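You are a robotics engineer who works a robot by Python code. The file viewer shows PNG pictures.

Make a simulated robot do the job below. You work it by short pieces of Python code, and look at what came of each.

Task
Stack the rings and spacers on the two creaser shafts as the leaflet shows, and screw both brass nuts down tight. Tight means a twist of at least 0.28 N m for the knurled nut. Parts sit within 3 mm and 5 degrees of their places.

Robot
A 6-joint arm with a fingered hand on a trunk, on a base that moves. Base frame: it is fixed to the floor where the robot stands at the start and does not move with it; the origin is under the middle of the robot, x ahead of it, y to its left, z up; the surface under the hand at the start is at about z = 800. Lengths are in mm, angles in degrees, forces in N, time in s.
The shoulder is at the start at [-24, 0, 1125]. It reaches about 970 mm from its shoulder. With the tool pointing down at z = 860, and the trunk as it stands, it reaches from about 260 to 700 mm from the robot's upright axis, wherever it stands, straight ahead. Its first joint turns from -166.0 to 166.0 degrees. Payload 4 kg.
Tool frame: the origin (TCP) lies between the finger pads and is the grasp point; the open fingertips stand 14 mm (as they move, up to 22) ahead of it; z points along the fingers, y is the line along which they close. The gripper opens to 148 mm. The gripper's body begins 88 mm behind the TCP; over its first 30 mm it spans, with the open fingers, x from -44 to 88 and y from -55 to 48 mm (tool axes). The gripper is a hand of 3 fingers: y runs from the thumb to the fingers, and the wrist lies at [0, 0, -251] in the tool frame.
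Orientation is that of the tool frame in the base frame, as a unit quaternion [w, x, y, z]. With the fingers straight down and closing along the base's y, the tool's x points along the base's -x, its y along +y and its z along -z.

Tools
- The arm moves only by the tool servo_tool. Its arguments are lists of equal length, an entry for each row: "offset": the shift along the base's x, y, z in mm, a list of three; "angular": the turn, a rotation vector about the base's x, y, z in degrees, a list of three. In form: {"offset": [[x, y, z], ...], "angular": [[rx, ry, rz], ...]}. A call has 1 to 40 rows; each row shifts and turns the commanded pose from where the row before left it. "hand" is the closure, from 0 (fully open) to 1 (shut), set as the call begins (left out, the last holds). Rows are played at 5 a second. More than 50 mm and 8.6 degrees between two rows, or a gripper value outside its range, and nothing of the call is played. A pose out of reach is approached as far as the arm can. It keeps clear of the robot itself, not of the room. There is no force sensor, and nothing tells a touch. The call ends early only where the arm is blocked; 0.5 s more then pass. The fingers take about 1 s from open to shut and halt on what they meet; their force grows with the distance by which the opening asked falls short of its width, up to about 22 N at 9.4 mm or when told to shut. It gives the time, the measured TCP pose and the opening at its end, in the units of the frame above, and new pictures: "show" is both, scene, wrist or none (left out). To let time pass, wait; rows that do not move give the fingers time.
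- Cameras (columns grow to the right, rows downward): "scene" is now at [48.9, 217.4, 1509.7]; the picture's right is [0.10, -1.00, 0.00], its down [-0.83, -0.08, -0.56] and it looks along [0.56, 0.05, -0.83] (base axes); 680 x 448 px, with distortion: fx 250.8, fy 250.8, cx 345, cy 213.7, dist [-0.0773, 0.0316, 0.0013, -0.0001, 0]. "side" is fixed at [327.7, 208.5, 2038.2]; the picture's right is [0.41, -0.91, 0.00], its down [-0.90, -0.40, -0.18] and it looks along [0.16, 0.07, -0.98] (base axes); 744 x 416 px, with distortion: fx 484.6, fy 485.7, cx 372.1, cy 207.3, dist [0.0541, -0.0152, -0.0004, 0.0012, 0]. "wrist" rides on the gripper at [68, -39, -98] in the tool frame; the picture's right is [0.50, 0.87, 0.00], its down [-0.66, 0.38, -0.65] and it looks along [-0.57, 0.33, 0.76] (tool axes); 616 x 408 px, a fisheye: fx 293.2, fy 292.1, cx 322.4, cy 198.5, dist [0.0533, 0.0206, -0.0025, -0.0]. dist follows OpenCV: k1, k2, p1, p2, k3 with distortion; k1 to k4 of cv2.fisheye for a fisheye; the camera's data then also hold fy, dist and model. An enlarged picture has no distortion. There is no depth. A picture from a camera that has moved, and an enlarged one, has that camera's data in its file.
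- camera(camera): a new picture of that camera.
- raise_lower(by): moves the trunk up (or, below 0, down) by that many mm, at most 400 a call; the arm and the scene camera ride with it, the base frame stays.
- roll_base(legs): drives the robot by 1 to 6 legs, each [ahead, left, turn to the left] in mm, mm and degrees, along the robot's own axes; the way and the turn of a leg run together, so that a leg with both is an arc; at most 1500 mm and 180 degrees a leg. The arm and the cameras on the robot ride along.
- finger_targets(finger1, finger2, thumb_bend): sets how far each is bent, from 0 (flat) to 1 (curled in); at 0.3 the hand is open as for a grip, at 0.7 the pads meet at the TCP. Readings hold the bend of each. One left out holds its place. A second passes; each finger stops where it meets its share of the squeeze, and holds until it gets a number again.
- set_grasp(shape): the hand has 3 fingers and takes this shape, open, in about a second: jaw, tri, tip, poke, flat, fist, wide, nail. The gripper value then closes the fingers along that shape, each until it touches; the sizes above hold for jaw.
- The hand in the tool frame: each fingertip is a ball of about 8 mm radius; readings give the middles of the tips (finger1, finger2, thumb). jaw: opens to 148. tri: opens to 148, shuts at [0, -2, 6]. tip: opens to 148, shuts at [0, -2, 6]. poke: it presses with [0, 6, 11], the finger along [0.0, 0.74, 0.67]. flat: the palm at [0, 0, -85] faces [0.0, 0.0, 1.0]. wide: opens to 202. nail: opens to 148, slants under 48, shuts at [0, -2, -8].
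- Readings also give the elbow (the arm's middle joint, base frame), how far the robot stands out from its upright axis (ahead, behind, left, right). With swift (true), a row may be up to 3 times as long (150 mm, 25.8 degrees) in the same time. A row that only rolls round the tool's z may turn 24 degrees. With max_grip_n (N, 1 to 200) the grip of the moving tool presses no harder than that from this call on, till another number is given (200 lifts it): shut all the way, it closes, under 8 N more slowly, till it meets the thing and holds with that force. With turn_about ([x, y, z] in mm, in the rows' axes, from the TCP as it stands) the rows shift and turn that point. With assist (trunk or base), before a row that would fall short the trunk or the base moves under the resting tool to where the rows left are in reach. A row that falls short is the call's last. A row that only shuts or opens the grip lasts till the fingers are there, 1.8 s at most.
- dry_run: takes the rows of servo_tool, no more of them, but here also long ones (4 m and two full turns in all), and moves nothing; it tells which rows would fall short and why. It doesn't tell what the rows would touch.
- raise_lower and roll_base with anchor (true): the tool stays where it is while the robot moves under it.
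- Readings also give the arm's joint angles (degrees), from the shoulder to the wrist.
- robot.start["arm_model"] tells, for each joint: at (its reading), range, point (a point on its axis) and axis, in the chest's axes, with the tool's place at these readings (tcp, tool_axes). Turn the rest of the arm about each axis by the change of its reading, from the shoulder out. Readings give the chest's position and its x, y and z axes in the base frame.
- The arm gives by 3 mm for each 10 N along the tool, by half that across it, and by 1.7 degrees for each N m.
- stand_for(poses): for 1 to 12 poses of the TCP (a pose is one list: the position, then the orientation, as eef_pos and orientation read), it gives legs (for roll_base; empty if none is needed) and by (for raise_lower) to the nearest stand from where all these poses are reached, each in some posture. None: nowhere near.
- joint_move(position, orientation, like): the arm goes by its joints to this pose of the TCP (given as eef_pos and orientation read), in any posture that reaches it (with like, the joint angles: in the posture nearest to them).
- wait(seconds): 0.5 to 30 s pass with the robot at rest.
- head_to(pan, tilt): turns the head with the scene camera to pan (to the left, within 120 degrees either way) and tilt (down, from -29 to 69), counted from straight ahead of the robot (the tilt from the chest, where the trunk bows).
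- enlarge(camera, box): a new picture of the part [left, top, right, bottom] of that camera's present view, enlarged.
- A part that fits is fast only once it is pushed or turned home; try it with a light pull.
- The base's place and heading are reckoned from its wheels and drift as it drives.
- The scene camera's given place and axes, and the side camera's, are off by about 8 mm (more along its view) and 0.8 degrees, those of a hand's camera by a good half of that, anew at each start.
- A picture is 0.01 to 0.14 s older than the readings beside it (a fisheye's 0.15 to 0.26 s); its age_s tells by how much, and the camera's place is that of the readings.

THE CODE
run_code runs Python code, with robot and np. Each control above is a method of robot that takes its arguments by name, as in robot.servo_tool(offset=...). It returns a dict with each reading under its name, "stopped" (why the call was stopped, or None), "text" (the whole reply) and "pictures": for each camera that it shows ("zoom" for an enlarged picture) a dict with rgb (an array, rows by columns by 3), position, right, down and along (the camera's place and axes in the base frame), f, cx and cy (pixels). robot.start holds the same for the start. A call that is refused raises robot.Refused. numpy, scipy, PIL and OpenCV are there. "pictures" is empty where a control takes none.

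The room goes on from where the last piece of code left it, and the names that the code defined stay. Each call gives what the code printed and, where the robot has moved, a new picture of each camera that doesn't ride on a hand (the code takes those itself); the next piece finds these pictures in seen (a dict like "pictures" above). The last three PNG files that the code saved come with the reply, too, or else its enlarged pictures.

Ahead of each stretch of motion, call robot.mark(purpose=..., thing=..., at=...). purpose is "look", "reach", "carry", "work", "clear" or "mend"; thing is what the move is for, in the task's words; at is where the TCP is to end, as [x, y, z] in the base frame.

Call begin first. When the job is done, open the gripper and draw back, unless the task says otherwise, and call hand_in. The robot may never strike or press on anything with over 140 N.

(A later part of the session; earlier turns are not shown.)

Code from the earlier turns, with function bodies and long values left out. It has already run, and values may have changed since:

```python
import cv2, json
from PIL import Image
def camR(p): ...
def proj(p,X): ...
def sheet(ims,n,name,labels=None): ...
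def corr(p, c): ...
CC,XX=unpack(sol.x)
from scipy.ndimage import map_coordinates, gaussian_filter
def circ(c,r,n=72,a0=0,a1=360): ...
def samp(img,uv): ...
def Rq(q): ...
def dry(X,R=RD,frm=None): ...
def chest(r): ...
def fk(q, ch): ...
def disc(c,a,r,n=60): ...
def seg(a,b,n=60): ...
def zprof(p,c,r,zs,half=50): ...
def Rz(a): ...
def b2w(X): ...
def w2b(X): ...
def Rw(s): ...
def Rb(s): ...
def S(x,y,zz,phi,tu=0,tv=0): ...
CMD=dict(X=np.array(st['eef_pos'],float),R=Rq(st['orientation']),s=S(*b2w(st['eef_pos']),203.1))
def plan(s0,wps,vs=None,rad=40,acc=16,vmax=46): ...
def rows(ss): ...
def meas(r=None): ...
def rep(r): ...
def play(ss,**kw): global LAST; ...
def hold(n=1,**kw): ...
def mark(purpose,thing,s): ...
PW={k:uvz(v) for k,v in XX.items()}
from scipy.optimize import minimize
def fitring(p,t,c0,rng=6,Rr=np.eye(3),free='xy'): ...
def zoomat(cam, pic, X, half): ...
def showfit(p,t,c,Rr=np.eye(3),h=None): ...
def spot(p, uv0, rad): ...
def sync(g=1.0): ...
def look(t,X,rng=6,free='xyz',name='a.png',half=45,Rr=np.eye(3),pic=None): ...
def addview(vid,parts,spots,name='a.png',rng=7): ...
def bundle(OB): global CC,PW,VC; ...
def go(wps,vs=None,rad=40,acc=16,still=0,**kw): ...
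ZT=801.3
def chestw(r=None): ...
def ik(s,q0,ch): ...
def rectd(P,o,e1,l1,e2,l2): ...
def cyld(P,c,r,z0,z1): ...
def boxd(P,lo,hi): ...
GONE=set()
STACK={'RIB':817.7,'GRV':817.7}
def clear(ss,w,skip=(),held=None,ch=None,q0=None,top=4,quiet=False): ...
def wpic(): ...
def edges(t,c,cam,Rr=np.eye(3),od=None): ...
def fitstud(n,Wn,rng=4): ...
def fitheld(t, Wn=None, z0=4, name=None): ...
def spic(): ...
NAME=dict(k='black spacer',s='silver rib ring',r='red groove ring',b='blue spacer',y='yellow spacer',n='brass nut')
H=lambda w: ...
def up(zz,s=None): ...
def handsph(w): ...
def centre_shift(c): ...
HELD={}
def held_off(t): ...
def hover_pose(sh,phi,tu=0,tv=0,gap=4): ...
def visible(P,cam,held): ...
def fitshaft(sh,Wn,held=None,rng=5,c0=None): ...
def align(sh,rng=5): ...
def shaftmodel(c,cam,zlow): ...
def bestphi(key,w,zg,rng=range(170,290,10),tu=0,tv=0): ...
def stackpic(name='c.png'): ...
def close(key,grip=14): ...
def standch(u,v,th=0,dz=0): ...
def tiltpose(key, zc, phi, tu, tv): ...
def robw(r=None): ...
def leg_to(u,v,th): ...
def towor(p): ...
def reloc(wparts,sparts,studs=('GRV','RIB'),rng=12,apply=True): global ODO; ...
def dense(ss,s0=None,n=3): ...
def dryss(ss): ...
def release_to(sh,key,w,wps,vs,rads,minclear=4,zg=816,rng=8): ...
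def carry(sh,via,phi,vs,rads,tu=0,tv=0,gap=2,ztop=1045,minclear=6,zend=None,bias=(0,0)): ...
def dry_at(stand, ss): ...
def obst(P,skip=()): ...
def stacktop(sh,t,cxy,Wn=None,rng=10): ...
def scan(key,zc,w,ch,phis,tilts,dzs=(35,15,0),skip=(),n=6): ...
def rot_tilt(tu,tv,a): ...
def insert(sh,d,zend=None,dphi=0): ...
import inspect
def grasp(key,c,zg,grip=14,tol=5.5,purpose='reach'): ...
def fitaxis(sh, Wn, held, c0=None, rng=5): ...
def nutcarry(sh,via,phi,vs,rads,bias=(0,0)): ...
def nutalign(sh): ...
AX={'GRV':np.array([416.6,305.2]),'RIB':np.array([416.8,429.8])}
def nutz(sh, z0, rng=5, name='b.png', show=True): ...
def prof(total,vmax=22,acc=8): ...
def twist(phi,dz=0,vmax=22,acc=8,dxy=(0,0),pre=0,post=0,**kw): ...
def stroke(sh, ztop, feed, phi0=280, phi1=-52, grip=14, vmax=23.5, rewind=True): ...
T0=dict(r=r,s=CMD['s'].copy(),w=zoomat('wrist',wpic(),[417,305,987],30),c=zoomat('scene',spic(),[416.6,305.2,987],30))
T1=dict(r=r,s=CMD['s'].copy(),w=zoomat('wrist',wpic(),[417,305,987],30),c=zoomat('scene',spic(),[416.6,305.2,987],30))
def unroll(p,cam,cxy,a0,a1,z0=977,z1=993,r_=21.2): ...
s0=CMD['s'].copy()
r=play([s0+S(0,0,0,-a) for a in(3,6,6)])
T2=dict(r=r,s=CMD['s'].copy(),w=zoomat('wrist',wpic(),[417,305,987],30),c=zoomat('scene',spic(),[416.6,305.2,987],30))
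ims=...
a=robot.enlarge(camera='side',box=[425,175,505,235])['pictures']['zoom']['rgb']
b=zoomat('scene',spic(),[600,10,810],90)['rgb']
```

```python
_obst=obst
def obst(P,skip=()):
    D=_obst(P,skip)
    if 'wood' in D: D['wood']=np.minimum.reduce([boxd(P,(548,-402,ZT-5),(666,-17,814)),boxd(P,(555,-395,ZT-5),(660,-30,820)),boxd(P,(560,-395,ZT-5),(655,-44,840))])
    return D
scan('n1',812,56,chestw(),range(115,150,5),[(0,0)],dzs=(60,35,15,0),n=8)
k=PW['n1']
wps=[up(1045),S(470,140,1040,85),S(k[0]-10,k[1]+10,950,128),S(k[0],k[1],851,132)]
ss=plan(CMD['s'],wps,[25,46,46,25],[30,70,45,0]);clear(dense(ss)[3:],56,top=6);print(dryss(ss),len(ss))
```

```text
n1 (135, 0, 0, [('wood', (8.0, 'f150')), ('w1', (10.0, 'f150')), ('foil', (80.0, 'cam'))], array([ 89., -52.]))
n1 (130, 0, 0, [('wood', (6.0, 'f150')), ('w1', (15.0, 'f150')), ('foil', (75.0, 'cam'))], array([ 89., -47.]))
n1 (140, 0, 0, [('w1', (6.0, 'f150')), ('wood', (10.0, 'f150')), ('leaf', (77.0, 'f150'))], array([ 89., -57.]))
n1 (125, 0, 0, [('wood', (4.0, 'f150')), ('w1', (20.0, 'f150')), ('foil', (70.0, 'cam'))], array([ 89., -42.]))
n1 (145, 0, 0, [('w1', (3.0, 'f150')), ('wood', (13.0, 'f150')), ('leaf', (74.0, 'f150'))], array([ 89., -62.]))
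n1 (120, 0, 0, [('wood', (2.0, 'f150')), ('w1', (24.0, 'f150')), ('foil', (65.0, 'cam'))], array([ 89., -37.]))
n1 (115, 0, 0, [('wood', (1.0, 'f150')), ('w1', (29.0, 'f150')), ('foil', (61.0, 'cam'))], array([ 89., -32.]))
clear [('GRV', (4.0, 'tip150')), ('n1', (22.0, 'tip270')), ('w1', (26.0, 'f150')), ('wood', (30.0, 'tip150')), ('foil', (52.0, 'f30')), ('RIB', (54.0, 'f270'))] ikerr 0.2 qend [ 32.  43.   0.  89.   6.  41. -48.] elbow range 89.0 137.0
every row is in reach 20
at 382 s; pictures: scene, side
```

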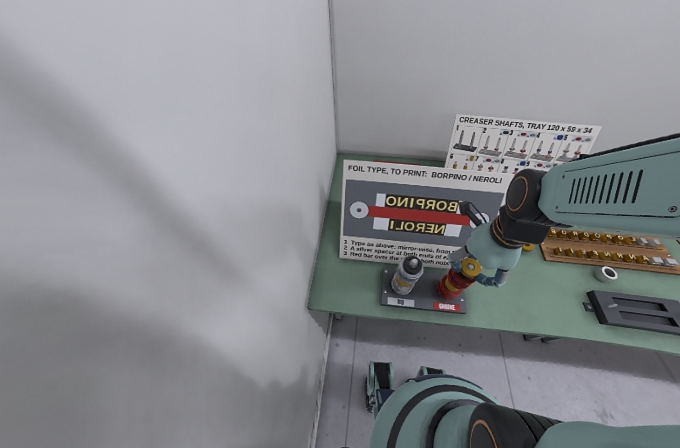

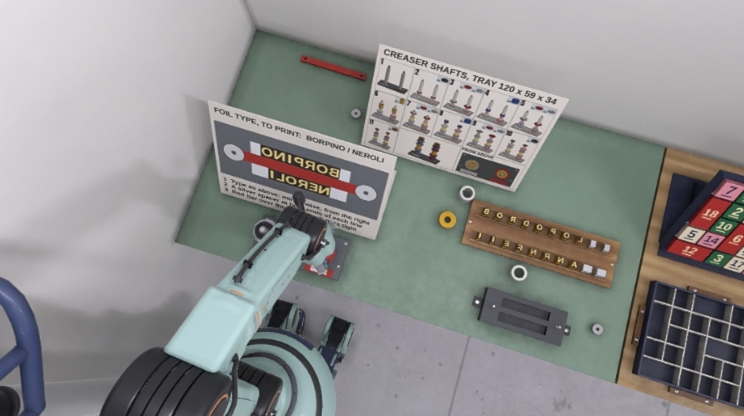

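```python
wps[-1][3]=133;ss=plan(CMD['s'],wps,[25,46,46,25],[30,70,45,0])
mark('clear',NAME['n'],wps[0]);hold(1,hand=H(57),max_grip_n=14)
mark('reach',NAME['n'],up(817.3,wps[-1]));play(list(ss)+[ss[-1]]*2)
c,sc=look('n',PW['n1'],8,free='xyz')
z,_=nutz('GRV',992,name='b.png')
```

```text
t 383.4 stop None | at [416.9 304.9 991.4  32.3  -0.2   0. ] err [-0.1 -1.3  1.1  0.3 -0.2  0. ] w 57.6 q [5.3, -3.0, 0.0, 138.7, 1.2, 36.5, 82.0] chest [41.6, 340.9, 1130.3]
t 388.0 stop None | at [594.1  28.9 849.7 133.   -0.1  -0.1] err [ 1.5 -2.3 -1.3 -0.  -0.1 -0.1] w 57.3 q [32.4, 43.8, 0.0, 88.6, 6.4, 41.3, -49.5] chest [41.7, 341.0, 1130.3]
fit n [593.5  35.1 817.9] score 1.91 rel TCP [ -0.6   6.2 -31.8]
nut top (scene) 992.1 sideways -0.3 score 1.94
at 388 s; pictures: scene, side, a.png, b.png
```

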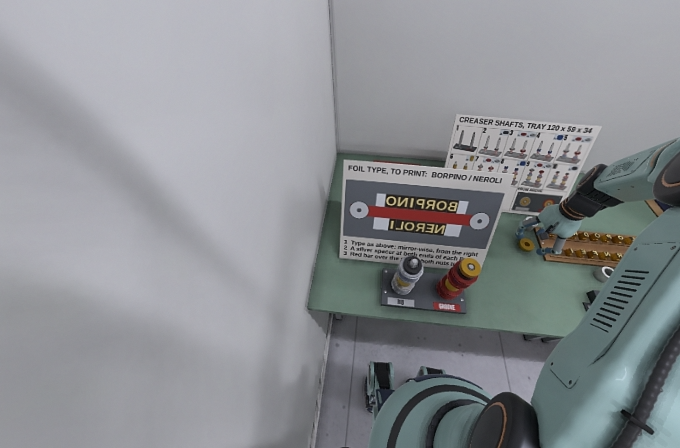

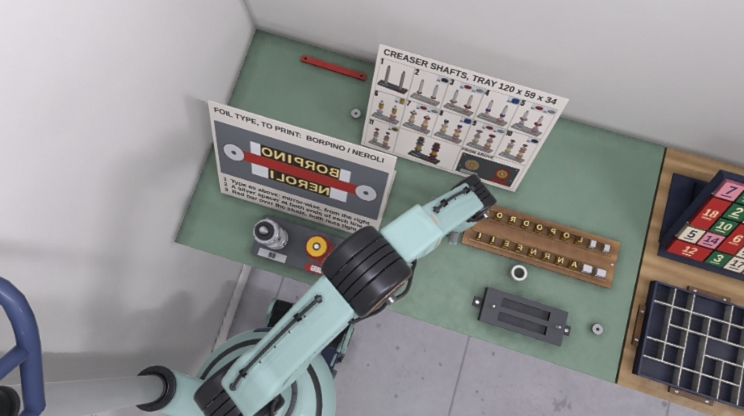

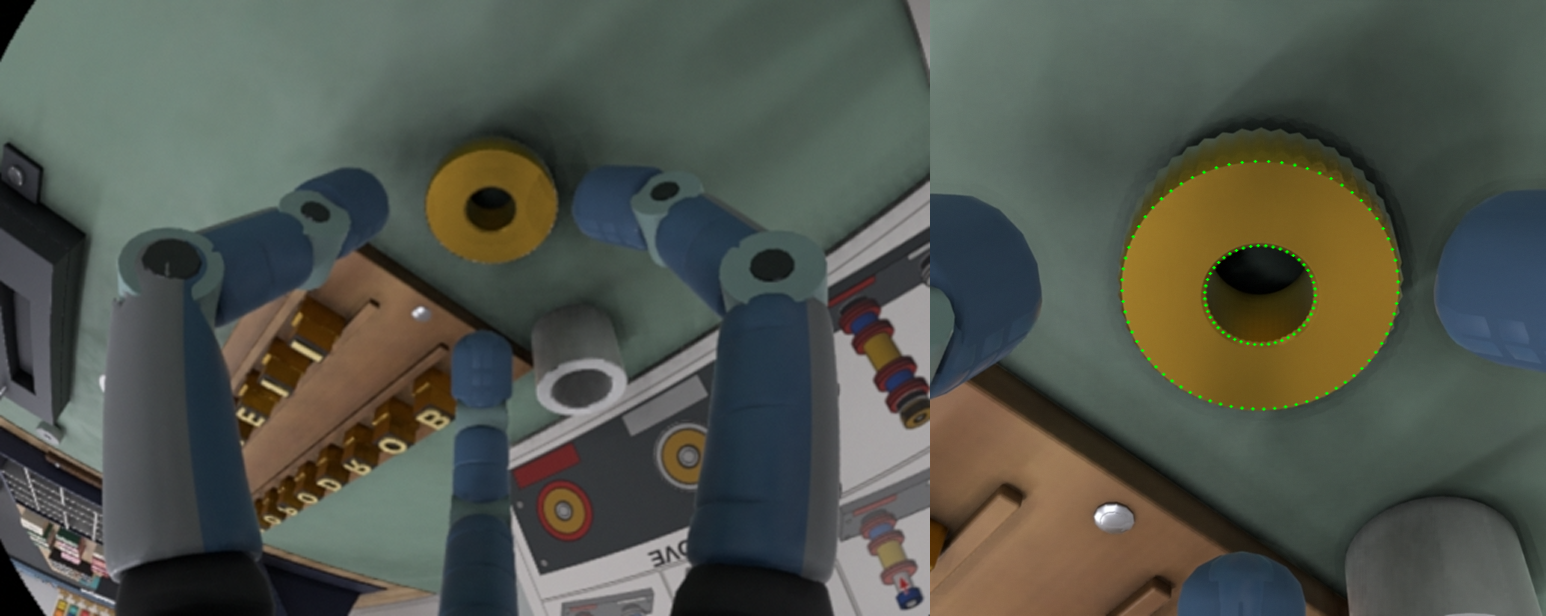

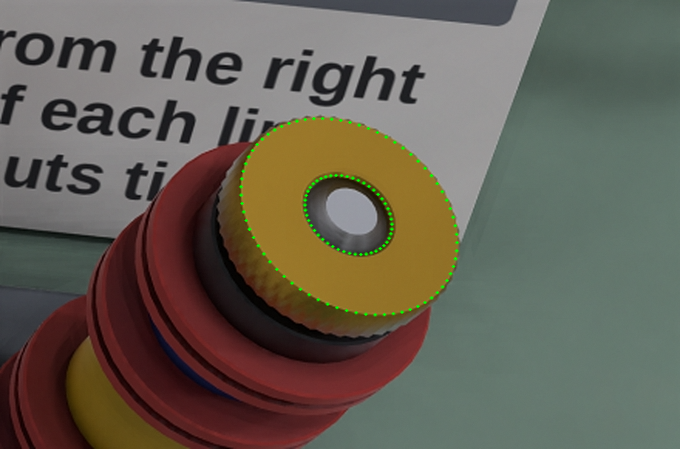

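```python
cw,scw=look('w',PW['w1']+[1,2,0],8,free='xy',name='c.png');PW['w1'][:2]=cw[:2] if scw>1.2 else PW['w1'][:2]
PW['n1'][:2]=c[:2];s=S(c[0]+.5,c[1]-1,817.3,133);o,e,q=clear([up(z,s) for z in(850,835,825,817)],57,skip=['n1'])
assert o[0][1][0]>5
ok=grasp('n1',c,817.5);print(ok,HELD)
```

```text
fit w [671.9   6.9 833.2] score 1.96 rel TCP [ 77.8 -22.  -16.5]
clear [('wood', (10.0, 'f150')), ('w1', (12.0, 'f150')), ('foil', (74.0, 'cam')), ('leaf', (79.0, 'f150'))] ikerr 0.2 qend [ 32.  47.   0.  89.   7.  38. -49.] elbow range 89.0 90.0
t 389.4 stop None | at [592.1  34.4 818.2 133.    0.1  -0.1] err [ 0.2 -0.8  0.3 -0.   0.1 -0.1] w 57.3 q [31.9, 46.9, 0.0, 88.8, 6.7, 38.1, -49.5] chest [41.6, 340.9, 1130.3]
fit n [592.9  34.6 815.5] score 1.96 rel TCP [ 0.8  0.3 -2.7]
off [ 0.52 -0.92]
t 391.0 stop None | at [592.3  34.4 818.3 133.   -0.1  -0.1] err [ 0.4 -0.8  0.4 -0.  -0.1 -0.1] w 36.9 q [31.9, 46.8, 0.0, 88.9, 6.8, 38.1, -49.5] chest [41.6, 340.9, 1130.3]
[[23.6, 12.8, 5.7], [-24.4, 13.3, 6.3], [-0.2, -26.5, 5.9]]
held n rel TCP (world axes) [ 0.5  0.  -0.2] tool axes [-0.1  0.5  0.2] lean u,v [-0.4 -0.1] score 1.91
True {'off': array([-0.08,  0.51,  0.23]), 't': 'n', 'z': 0.5}
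at 391 s; pictures: scene, side, c.png, a.png, b.png
```

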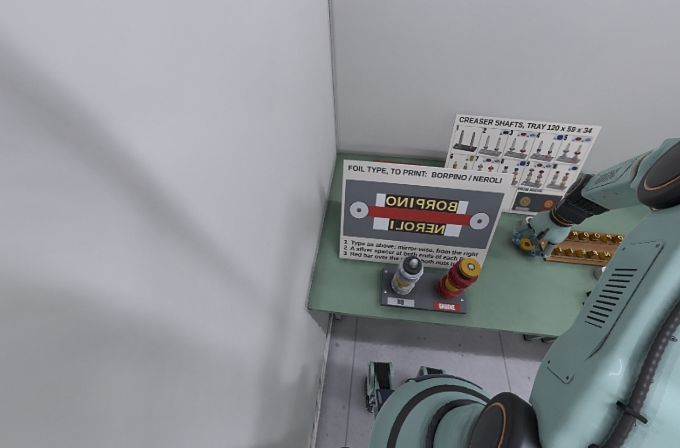

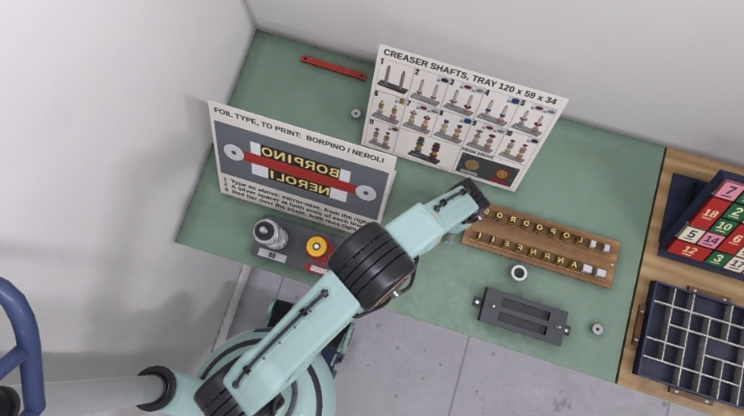

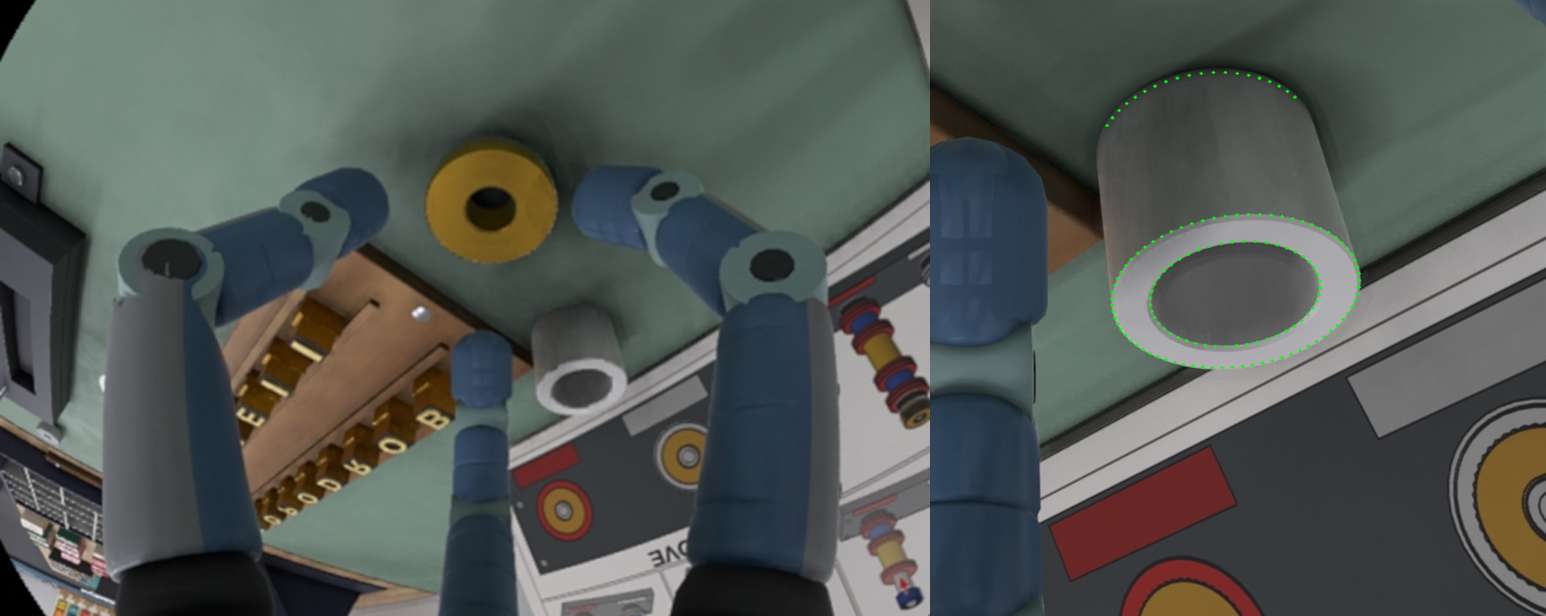

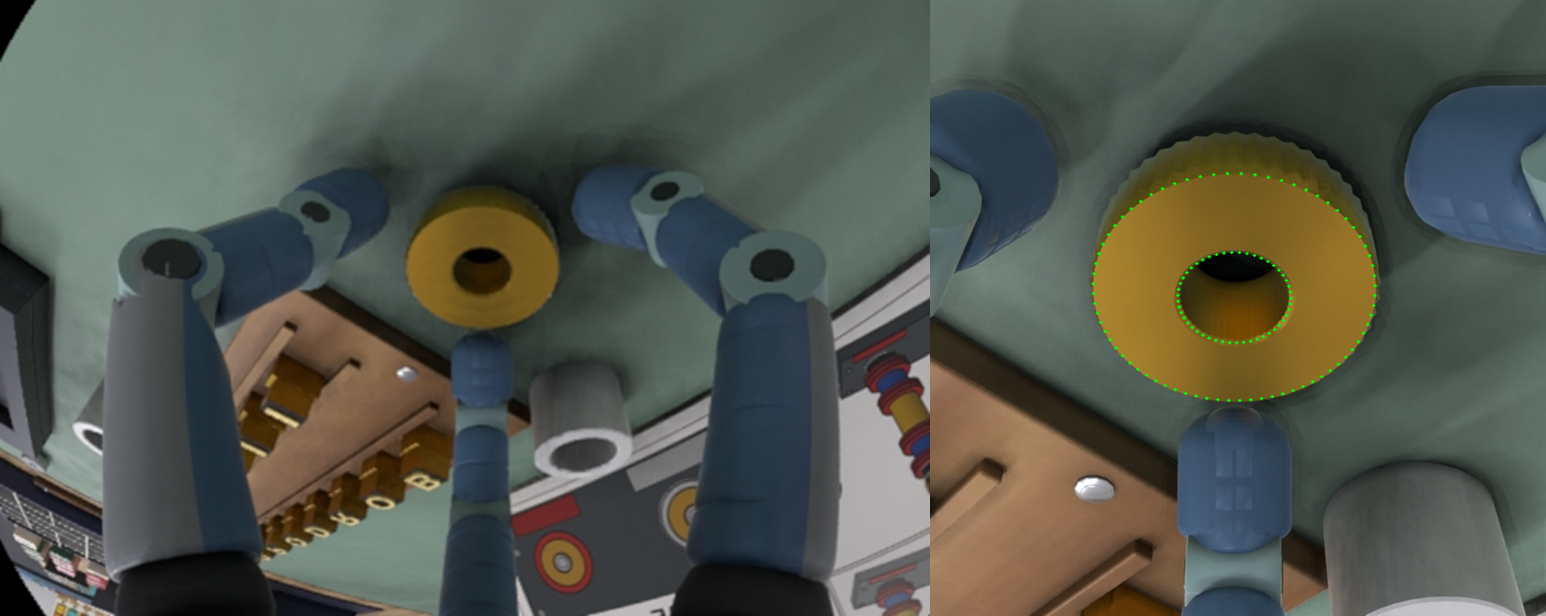

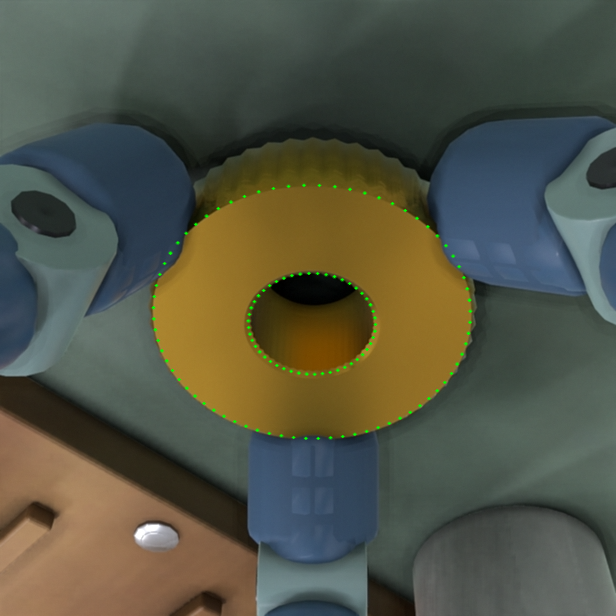

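```python
HELD['off']=np.array([0.2,0.5,1.5]);PW['RIB'][:2]=[417.3,429.8];PW['GRV'][:2]=[417.3,305.2]
_,_,q=clear([S(417,430,1000,p_) for p_ in(150,200,250,304)],42,skip=['RIB'],quiet=True);print(q.round(1))
cs,cn,Rn=nutcarry('RIB',[up(900)+S(-8,6,0,0),S(470,150,1045,200),S(425,320,1068,268)],304,[28,46,46],[40,70,70],bias=(0,0.5))
```

```text
[ -19.    -1.7    0.   135.5   -3.9   39.1 -161.6]
clear [('w1', (26.0, 'f150')), ('wood', (28.0, 'f150')), ('RIB', (37.0, 'held')), ('GRV', (51.0, 'held'))] ikerr 0.1 qend [ -18.   -7.    0.  132.   -3.   48. -161.] elbow range 91.0 132.0
every row is in reach
t 397.3 stop None | at [ 418.3  429.5 1015.   303.8    0.     0.3] err [ 0.5 -1.1  1.  -0.2  0.   0.3] w 37.3 q [-19.0, -3.3, 0.0, 133.9, -3.9, 42.4, -161.5] chest [41.6, 340.9, 1130.3]
[[21.5, 12.8, 5.5], [-24.4, 13.3, 6.3], [0.3, -25.8, 5.7]] [330.0, -10.0]
held n rel TCP (world axes) [-0.4  2.2  0.5] tool axes [-2.2  0.2 -0.5] lean u,v [-0.2 -0.5] score 1.71
axis [416.6 432.2] 1.61 nut bottom [ 418.   431.8 1000. ] axis-nut [-1.4  0.4]
at 397 s; pictures: scene, side, a.png
```

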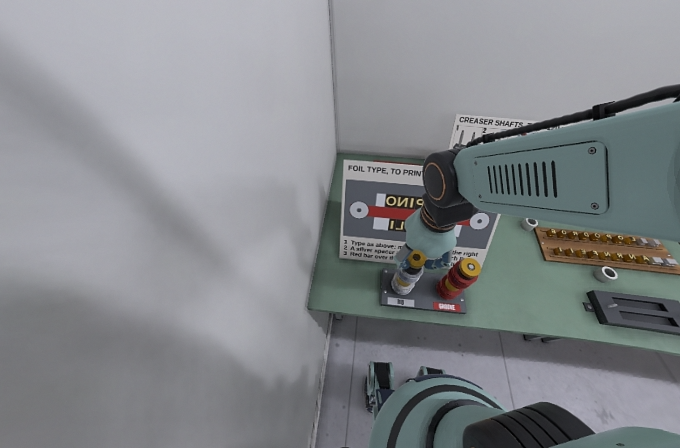

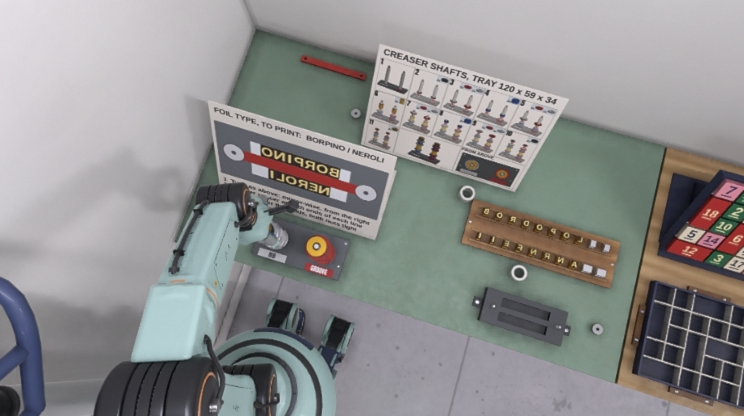

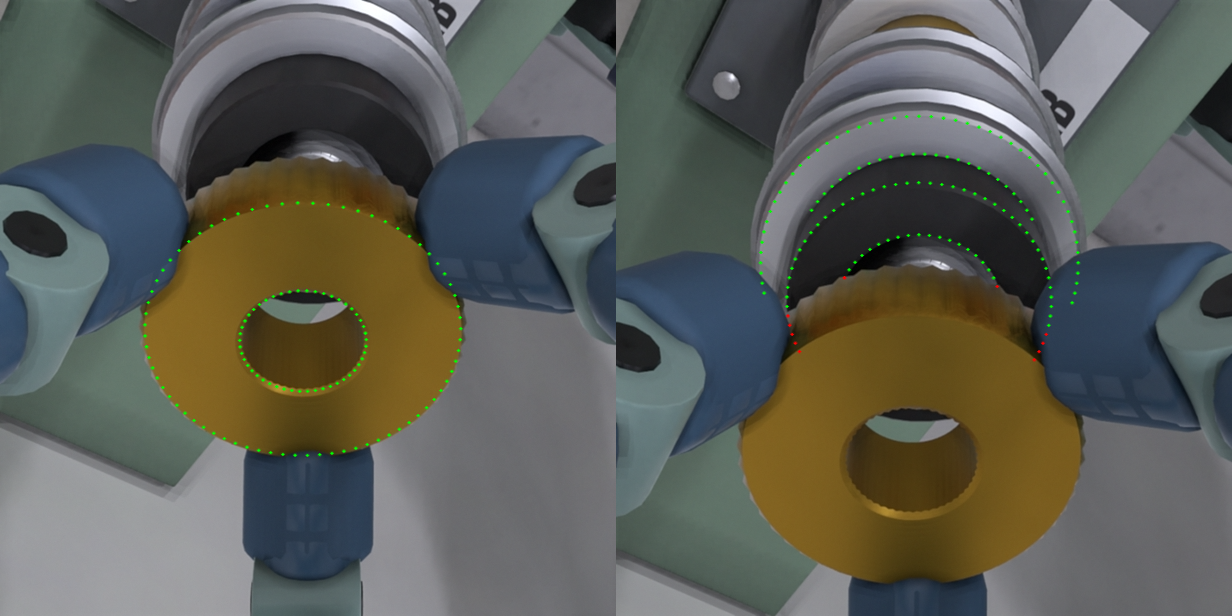

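```python
s=CMD['s'].copy();s[:2]+=[-1.3,0.6];s1=up(1009,s);s[2]=1002.3
mark('carry',NAME['n'],s);r=go([s1,s],[5,3],rad=2,acc=3,still=1);print(r['fingertips'])
HELD['off'][2]=0
cs,cn,Rn=nutalign('RIB');z0,_=nutz('RIB',1003)
```

```text
t 398.4 stop None | at [ 418.7  430.  1003.1  304.3    0.2    0.3] err [ 2.2 -1.1  0.8  0.3  0.2  0.3] w 37.3 q [-19.0, -2.0, 0.0, 134.8, -4.1, 40.3, -161.7] chest [41.7, 341.0, 1130.3]
[[21.5, 12.8, 5.5], [-24.4, 13.3, 6.3], [0.3, -25.8, 5.7]]
held n rel TCP (world axes) [-1.1  0.2 -0.6] tool axes [-0.3  1.1  0.6] lean u,v [-0.1 -0.5] score 1.73
axis [417.7 429.5] 1.34 nut bottom [417.6 430.4 987. ] axis-nut [ 0.1 -0.9]
nut top (scene) 1001.6 sideways -0.15 score 1.27
at 398 s; pictures: scene, side, a.png, b.png
```

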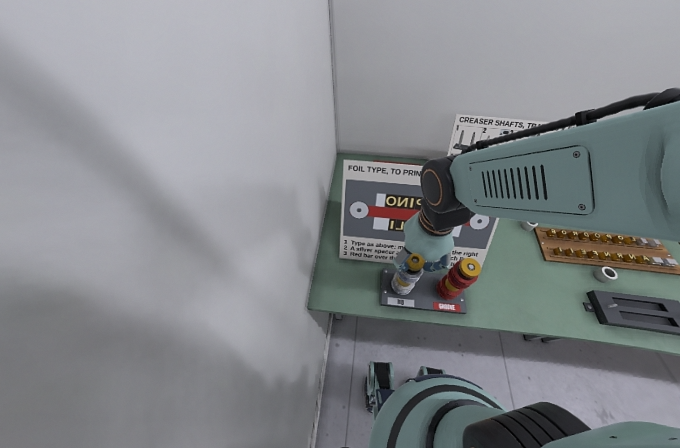

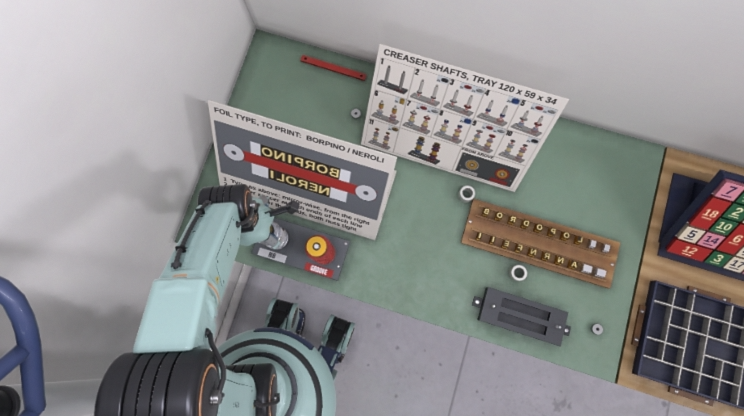

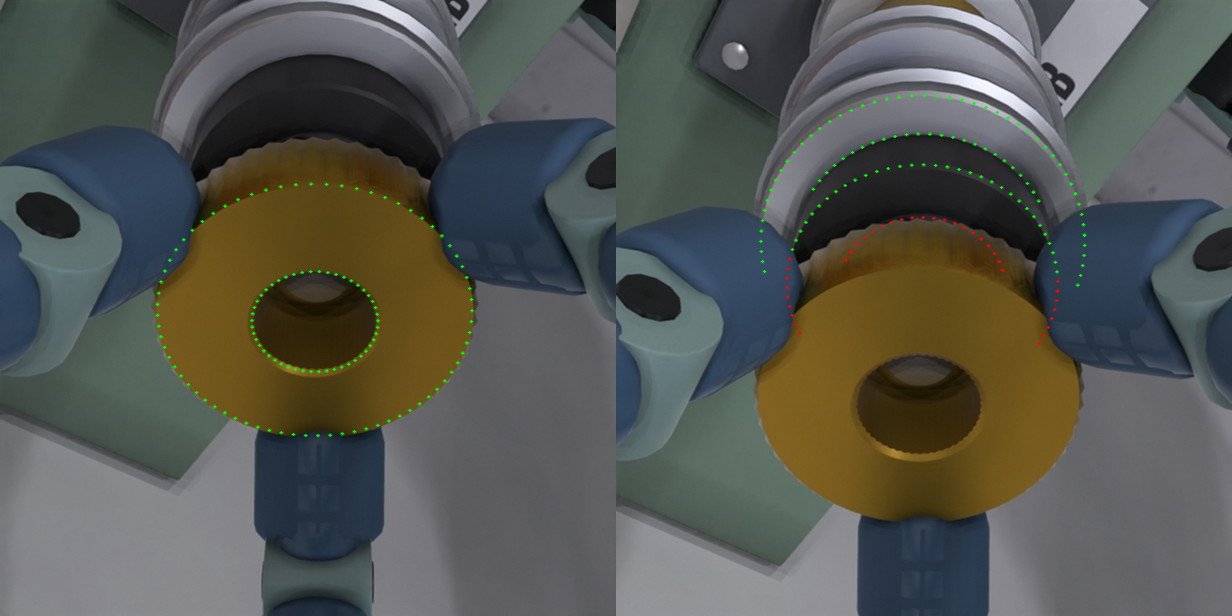

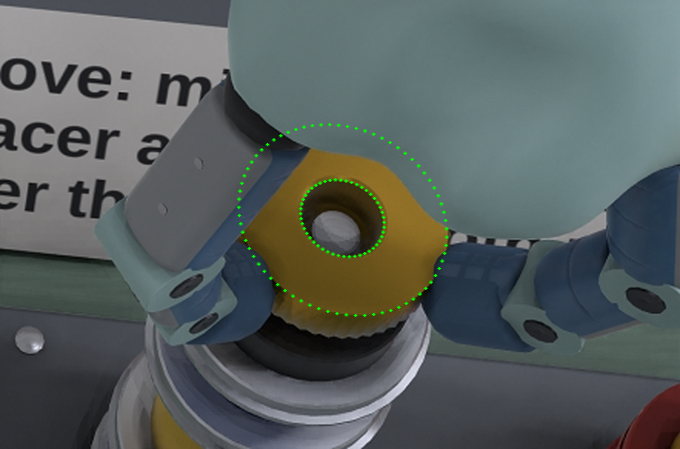

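```python
s=CMD['s'];ss=[s+S(0,0,0,-a) for a in range(0,329,8)];o,e,q=clear(ss,42,skip=['RIB']);dr=dryss(np.array(ss[1:]));print(dr)
assert dr.startswith('every') and o[0][1][0]>10
mark('work',NAME['n'],up(s[2]-2.5));r=twist(-24,dz=-2.5,vmax=18,acc=8,dxy=(-0.2,-0.4));print(r['fingertips'])
assert 34<r['gripper_width']<43
r=twist(309,dz=0,vmax=23.5,acc=10,pre=1,hand=H(55));zs=[nutz('RIB',z0-2)[0]]
Image.fromarray(zoomat('wrist',wpic(),[417,430,990],40)['rgb']).save('a.png')
```

```text
clear [('GRV', (46.0, 'f270')), ('foil', (114.0, 'f30')), ('wallL', (151.0, 'cam')), ('plate', (170.0, 'tip30'))] ikerr 0.0 qend [-19.  -2.   0. 135.  -4.  40. 167.] elbow range 135.0 135.0
every row is in reach
t 402.8 stop None | at [ 418.2  430.9 1001.6  -23.7   -0.2    0.1] err [ 1.9  0.2  1.8  0.3 -0.2  0.1] w 36.9 q [-18.9, -1.8, 0.0, 135.2, -4.0, 39.3, 166.1] chest [41.9, 340.9, 1130.3]
[[21.5, 12.8, 5.5], [-22.9, 13.7, 6.2], [0.1, -26.3, 6.1]]
t 407.3 stop None | at [ 416.9  431.1 1000.2  309.2   -0.1    0.2] err [ 0.6  0.3  0.4  0.2 -0.1  0.2] w 55.7 q [-19.1, -1.8, 0.0, 135.3, -4.1, 39.2, -166.6] chest [41.5, 340.9, 1130.3]
nut top (scene) 999.1 sideways 0.3 score 1.29
at 407 s; pictures: scene, side, b.png, a.png
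```

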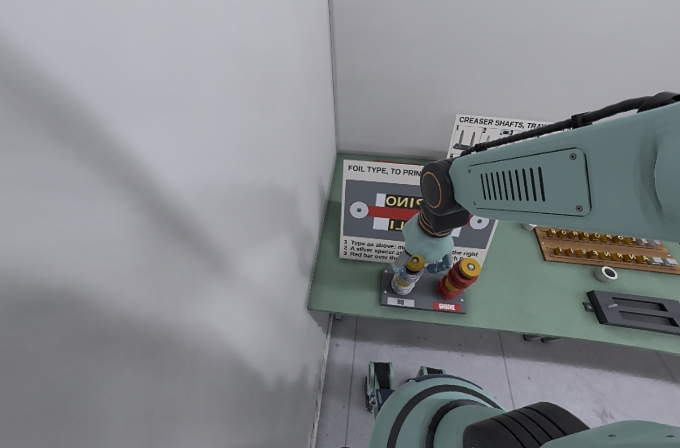

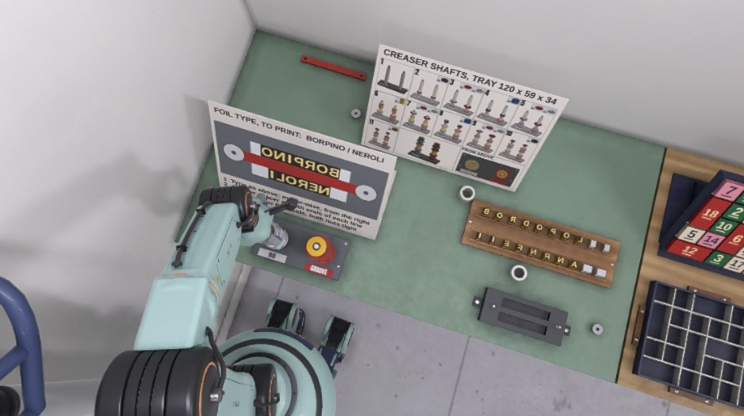

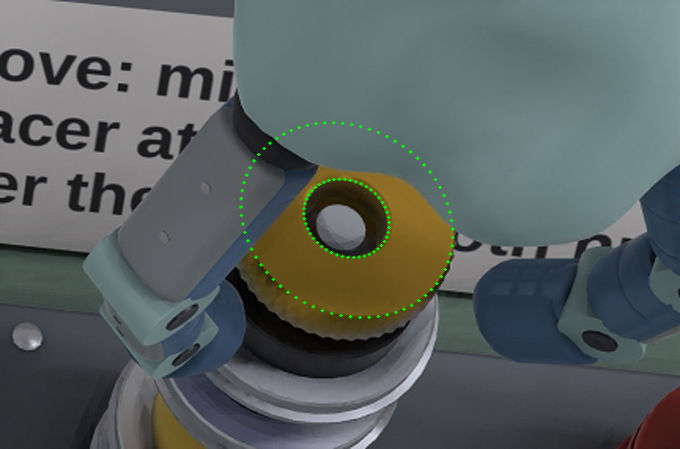

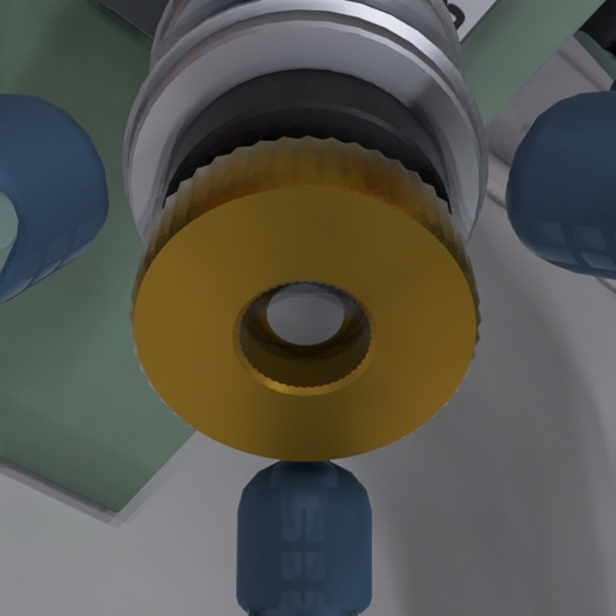

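```python
def protr(sh,cam,z0,show=None):
    # height of the stud's tip above the nut's top, from one picture
    pic=spic() if cam=='scene' else wpic();pc=corr(zoomat(cam,pic,np.r_[AX[sh],z0],26),CC[cam]);c0=np.r_[AX[sh],z0]
    pxmm=np.linalg.norm(np.diff(proj(pc,[c0,c0+camR(pc)[0]]),axis=0));sig=.15
    img=gaussian_filter(np.sqrt(pc['rgb'].astype(float)+4)*16,(sig*pxmm,sig*pxmm,0));gy,gx=np.gradient(img,axis=(0,1));gx*=pxmm*sig;gy*=pxmm*sig
    def sc(P,c):
        uv=proj(pc,P+c);T=np.c_[-P[:,1],P[:,0],0*P[:,0]];tg=proj(pc,P+c+T*.01)-uv;n=np.c_[tg[:,1],-tg[:,0]];n/=np.linalg.norm(n,axis=1)[:,None]
        g=samp(gx,uv)*n[:,:1]+samp(gy,uv)*n[:,1:];return np.mean(np.log1p(np.linalg.norm(g,axis=1)/1.5))
    Ps=circ([0,0,0],5.15,60,0,360);Pn=np.vstack([circ([0,0,0],21.1,120,0,360),circ([0,0,0],8.5,60,0,360)])
    g=np.arange(-3.5,3.6,.25);_,a,b=max((sc(Ps,np.r_[AX[sh]+[a,b],993]),a,b) for a in g for b in g)
    o=minimize(lambda d:-sc(Ps,np.r_[AX[sh]+d,993]),[a,b],method='Nelder-Mead',options=dict(xatol=.01,initial_simplex=np.array([[a,b],[a+.2,b],[a,b+.2]])));ax=AX[sh]+o.x
    s_,z=max((sc(Pn,np.r_[ax,z]),z) for z in np.arange(z0-3,z0+3,.05))
    im=np.ascontiguousarray(pc['rgb'].copy())
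    for u,v in proj(pc,np.vstack([Ps+np.r_[ax,993],Pn+np.r_[ax,z]])): cv2.circle(im,(int(round(u*16)),int(round(v*16))),16,(0,255,0),-1,cv2.LINE_AA,4)
    print(sh,cam,'axis',ax.round(2),'nut top',round(z,2),'scores',round(-o.fun,2),round(s_,2));return z,im
zG,imG=protr('GRV','scene',992)
zs=[999.3]
for i in range(3):
    z=stroke('RIB',zs[-1],1.85 if i else 2.3,phi0=309,phi1=-24);zs.append(z)
    if not 1.2<zs[-2]-zs[-1]<2.8: print('unexpected advance');break
print(np.round(zs,2))
za,ia=protr('RIB','scene',zs[-1]);zb,ib=protr('RIB','wrist',zs[-1]);sheet([imG,ia,ib],3,'a.png')
```

```text
GRV scene axis [417.18 304.95] nut top 991.3 scores 2.92 2.32
t 411.9 stop None | at [416.8 429.2 998.3 -24.   -0.2  -0.3] err [ 0.5 -1.6  0.8  0.  -0.2 -0.3] w 38.4 q [-18.9, -1.5, 0.0, 135.5, -3.7, 38.8, 166.0] chest [41.6, 340.9, 1130.3]
[[22.9, 13.1, 5.2], [-23.3, 12.9, 6.0], [0.0, -27.1, 6.3]]
t 416.3 stop None | at [416.5 429.5 998.8 309.    0.2   0.1] err [ 0.2 -1.2  1.3 -0.   0.2  0.1] w 55.9 q [-19.1, -1.4, 0.0, 135.2, -4.0, 39.3, -166.5] chest [41.6, 340.9, 1130.3]
nut top (scene) 997.0 sideways 0.3 score 1.28
t 420.9 stop None | at [417.  431.  997.2 -24.1   0.2  -0.1] err [ 0.7  0.3  1.6 -0.1  0.2 -0.1] w 38.6 q [-18.6, -1.2, 0.0, 135.4, -3.4, 38.8, 165.8] chest [41.5, 341.3, 1130.3]
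[[22.6, 14.3, 5.7], [-23.1, 11.4, 5.7], [0.5, -26.9, 6.3]]
t 425.5 stop None | at [416.5 431.4 997.3 309.1   0.4   0.1] err [0.2 0.7 1.6 0.1 0.4 0.1] w 55.4 q [-18.9, -1.2, 0.0, 135.4, -3.8, 38.9, -166.9] chest [41.6, 340.9, 1130.3]
nut top (scene) 995.45 sideways 0.3 score 1.32
t 430.8 stop None | at [416.9 430.1 994.8 -24.    0.4   0. ] err [ 0.6 -0.7  1.   0.   0.4  0. ] w 38.6 q [-18.7, -0.9, 0.0, 135.4, -3.7, 38.6, 166.0] chest [41.4, 341.3, 1130.2]
[[22.5, 14.1, 5.3], [-23.4, 12.9, 6.2], [-0.3, -26.7, 6.0]]
t 435.8 stop None | at [417.  429.6 994.7 309.    0.3   0.2] err [ 0.7 -1.1  0.9 -0.   0.3  0.2] w 56.3 q [-18.9, -0.8, 0.0, 135.3, -4.0, 38.7, -166.6] chest [41.6, 340.9, 1130.3]
nut top (scene) 993.6 sideways 0.3 score 1.31
[999.3  997.   995.45 993.6 ]
RIB scene axis [417.27 429.37] nut top 992.25 scores 2.61 1.44
RIB wrist axis [418.09 429.71] nut top 992.65 scores 2.54 1.83
at 436 s; pictures: scene, side, b.png
```

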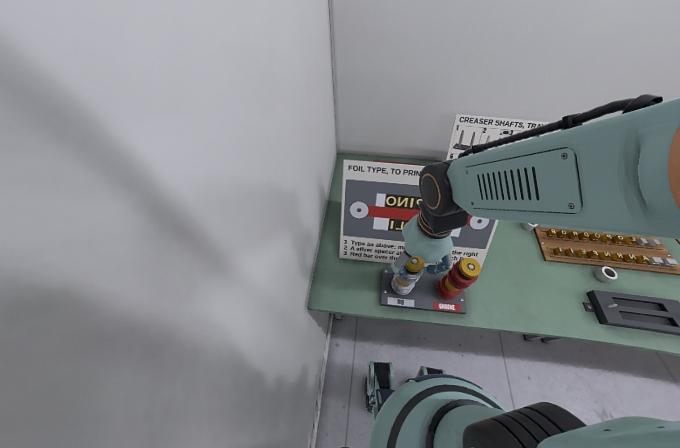

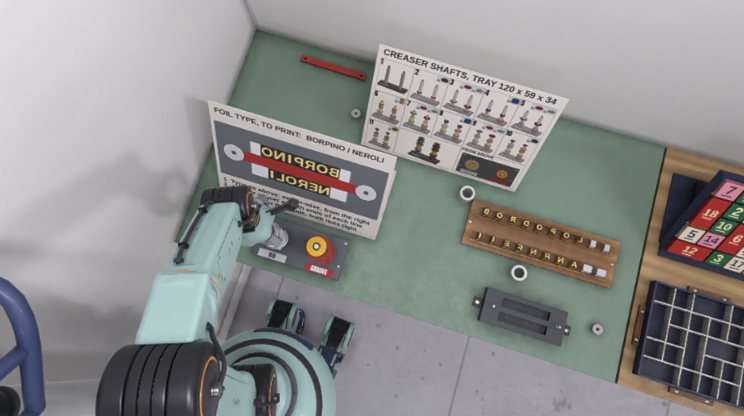

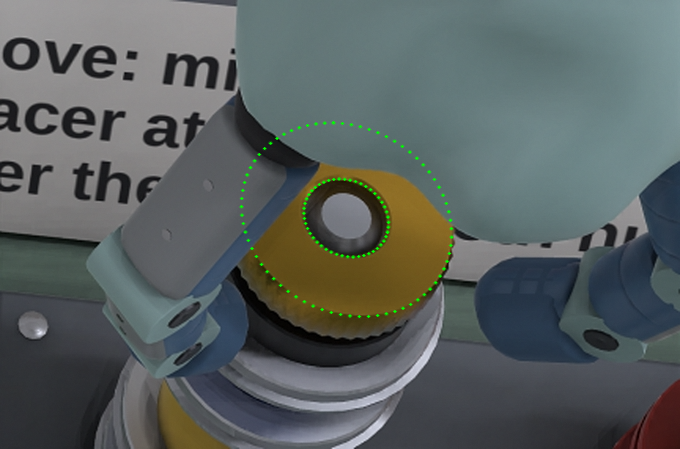

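```python
src=inspect.getsource(protr).replace("def protr(sh,cam,z0,show=None):","def protr2(sh,cam,z0,zp):").replace("pic=spic() if cam=='scene' else wpic();pc=corr(zoomat(cam,pic,np.r_[AX[sh],z0],26),CC[cam])","pc=corr(zp,CC[cam])")
exec(src)
ims=[protr2('GRV','wrist',992,T['w'])[1] for T in(T0,T1)]+[protr2('GRV','scene',992,T0['c'])[1]]
sheet([ims[0],ib,imG,ia],2,'c.png')
```

```text
GRV wrist axis [417.52 306.24] nut top 992.25 scores 2.31 1.51
GRV wrist axis [417.93 306.36] nut top 991.8 scores 2.21 1.67
GRV scene axis [417.26 304.93] nut top 991.15 scores 2.7 1.71
at 436 s; pictures: c.png
```

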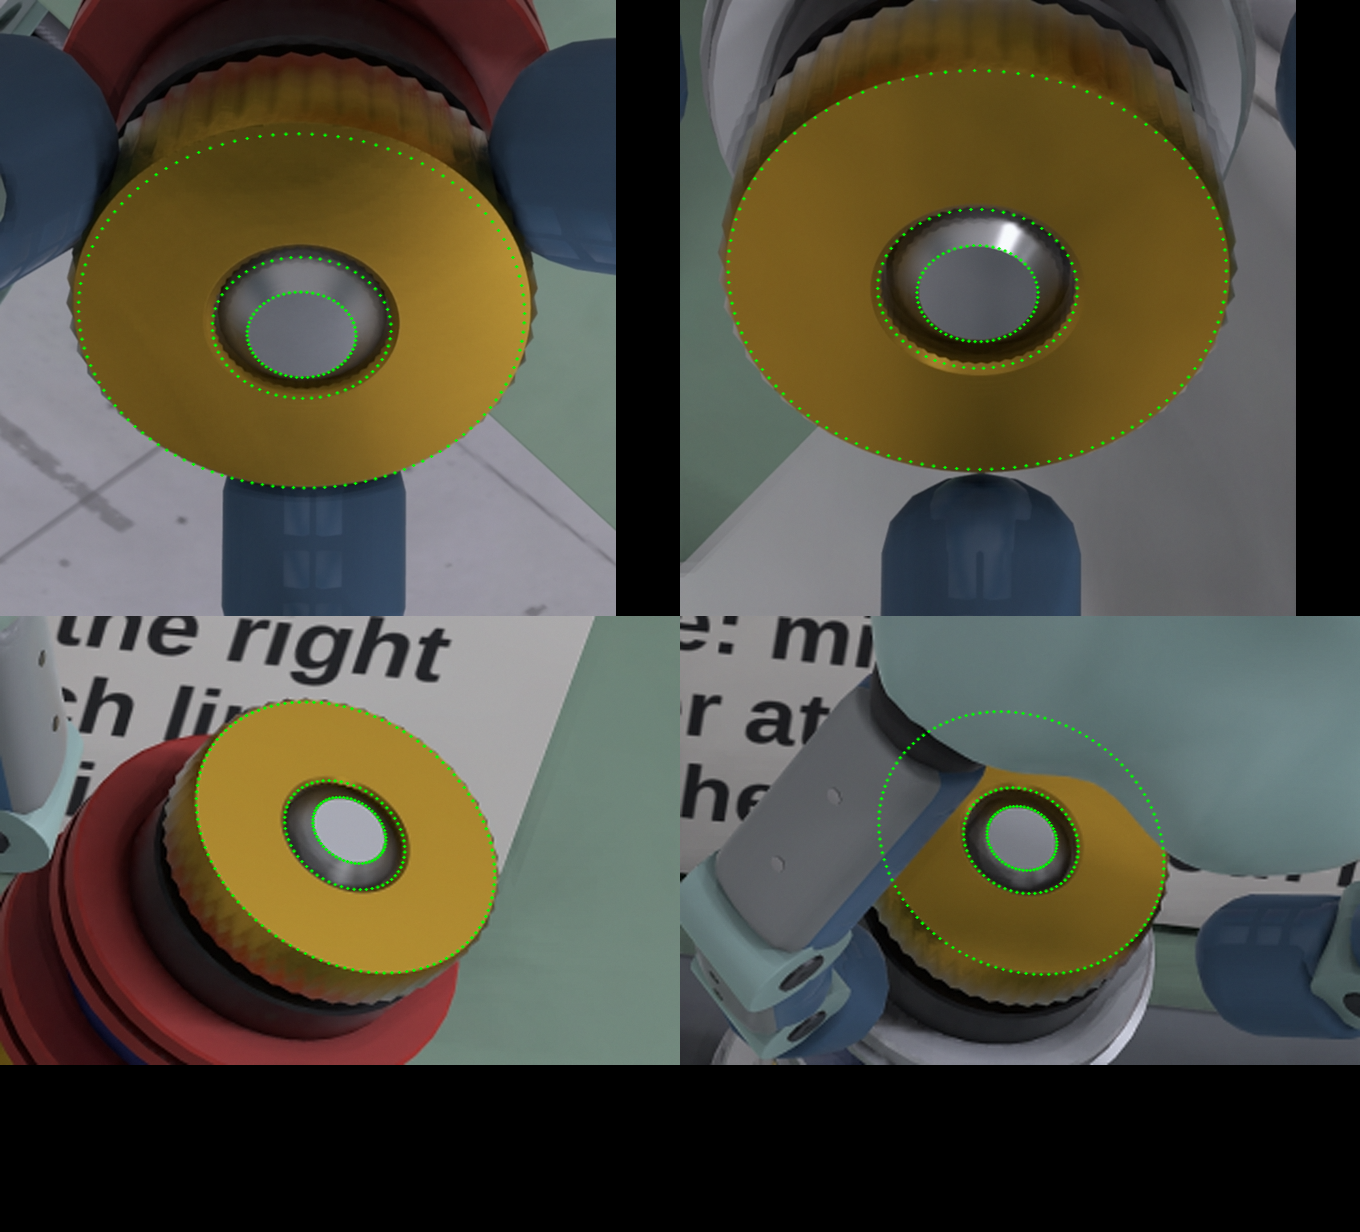

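```python
s=CMD['s'].copy();mark('work',NAME['n'],up(990))
play([up(s[2]-1.7),up(s[2]-3.0)])
r=twist(s[3]-150,dz=-0.7,vmax=22,acc=10,pre=1,hand=1.0,max_grip_n=22);print(r['fingertips'])
def windup(): return float((meas()[3]-CMD['s'][3]+180)%360-180)
def tang(r):
    t=np.array(r['fingertips'])[:2];return float(np.mean(np.degrees(np.arctan2(t[:,1],t[:,0]))-[30,150]))
print('windup',windup(),'finger skew',tang(r))
while CMD['s'][3]>-5 and windup()<0.55 and tang(r)>-3 and 34<r['gripper_width']<42:
    s0=CMD['s'].copy();r=play([s0+S(0,0,-.05,-10),s0+S(0,0,-.1,-20)]);print(r['fingertips'],'windup',round(windup(),2),'skew',round(tang(r),1))
U0=dict(w=zoomat('wrist',wpic(),[417,430,987],30),c=zoomat('scene',spic(),[416.8,429.8,987],30));sheet([U0['w']['rgb'],U0['c']['rgb']],2,'b.png')
za,ia=protr('RIB','scene',991.5)
```

```text
t 436.3 stop None | at [419.2 431.6 992.6 308.8   0.3   0.2] err [ 2.9  0.9  1.8 -0.2  0.3  0.2] w 56.3 q [-19.0, -0.5, 0.0, 135.4, -4.1, 38.3, -166.3] chest [41.7, 341.0, 1130.3]
t 439.3 stop None | at [416.8 429.4 991.3 159.2   0.2   0. ] err [ 0.5 -1.4  1.2  0.2  0.2  0. ] w 38.4 q [-18.9, -0.5, 0.0, 135.9, -4.0, 37.5, -16.7] chest [41.8, 340.7, 1130.3]
[[23.5, 13.3, 4.6], [-23.1, 13.3, 4.7], [-0.3, -25.8, 5.5]]
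windup 0.23922531857382978 finger skew -0.21174868425791438
t 440.5 stop None | at [416.7 429.2 991.2 139.3  -0.    0.2] err [ 0.4 -1.6  1.2  0.3 -0.   0.2] w 38.5 q [-18.9, -0.5, 0.0, 135.9, -4.1, 37.6, 3.2] chest [41.6, 341.0, 1130.3]
[[23.5, 13.3, 4.6], [-23.1, 13.3, 4.7], [-0.3, -25.8, 5.5]] windup 0.28 skew -0.2
t 441.3 stop None | at [416.7 429.1 991.1 119.3   0.1   0.1] err [ 0.5 -1.7  1.2  0.3  0.1  0.1] w 38.5 q [-18.8, -0.4, 0.0, 135.8, -4.1, 37.7, 23.2] chest [41.6, 341.2, 1130.3]
[[23.5, 13.3, 4.6], [-22.6, 13.1, 4.7], [-0.3, -25.8, 5.5]] windup 0.29 skew -0.3
t 442.0 stop None | at [416.8 429.3 990.9  99.3  -0.    0.3] err [ 0.5 -1.5  1.1  0.3 -0.   0.3] w 38.6 q [-19.0, -0.5, 0.0, 135.9, -4.4, 37.5, 43.7] chest [41.6, 340.9, 1130.3]
[[23.5, 13.3, 4.6], [-22.6, 13.1, 4.7], [-0.3, -25.8, 5.5]] windup 0.32 skew -0.3
t 442.8 stop None | at [416.6 429.1 990.9  79.1  -0.    0.1] err [ 0.4 -1.7  1.2  0.1 -0.   0.1] w 38.8 q [-19.0, -0.5, 0.0, 135.9, -4.3, 37.5, 63.5] chest [41.6, 340.9, 1130.3]
[[24.0, 11.8, 5.1], [-21.4, 14.5, 4.8], [-0.3, -25.8, 5.5]] windup 0.08 skew -4.0
RIB scene axis [413.43 427.36] nut top 988.5 scores 1.72 0.62
at 443 s; pictures: scene, side, b.png
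```

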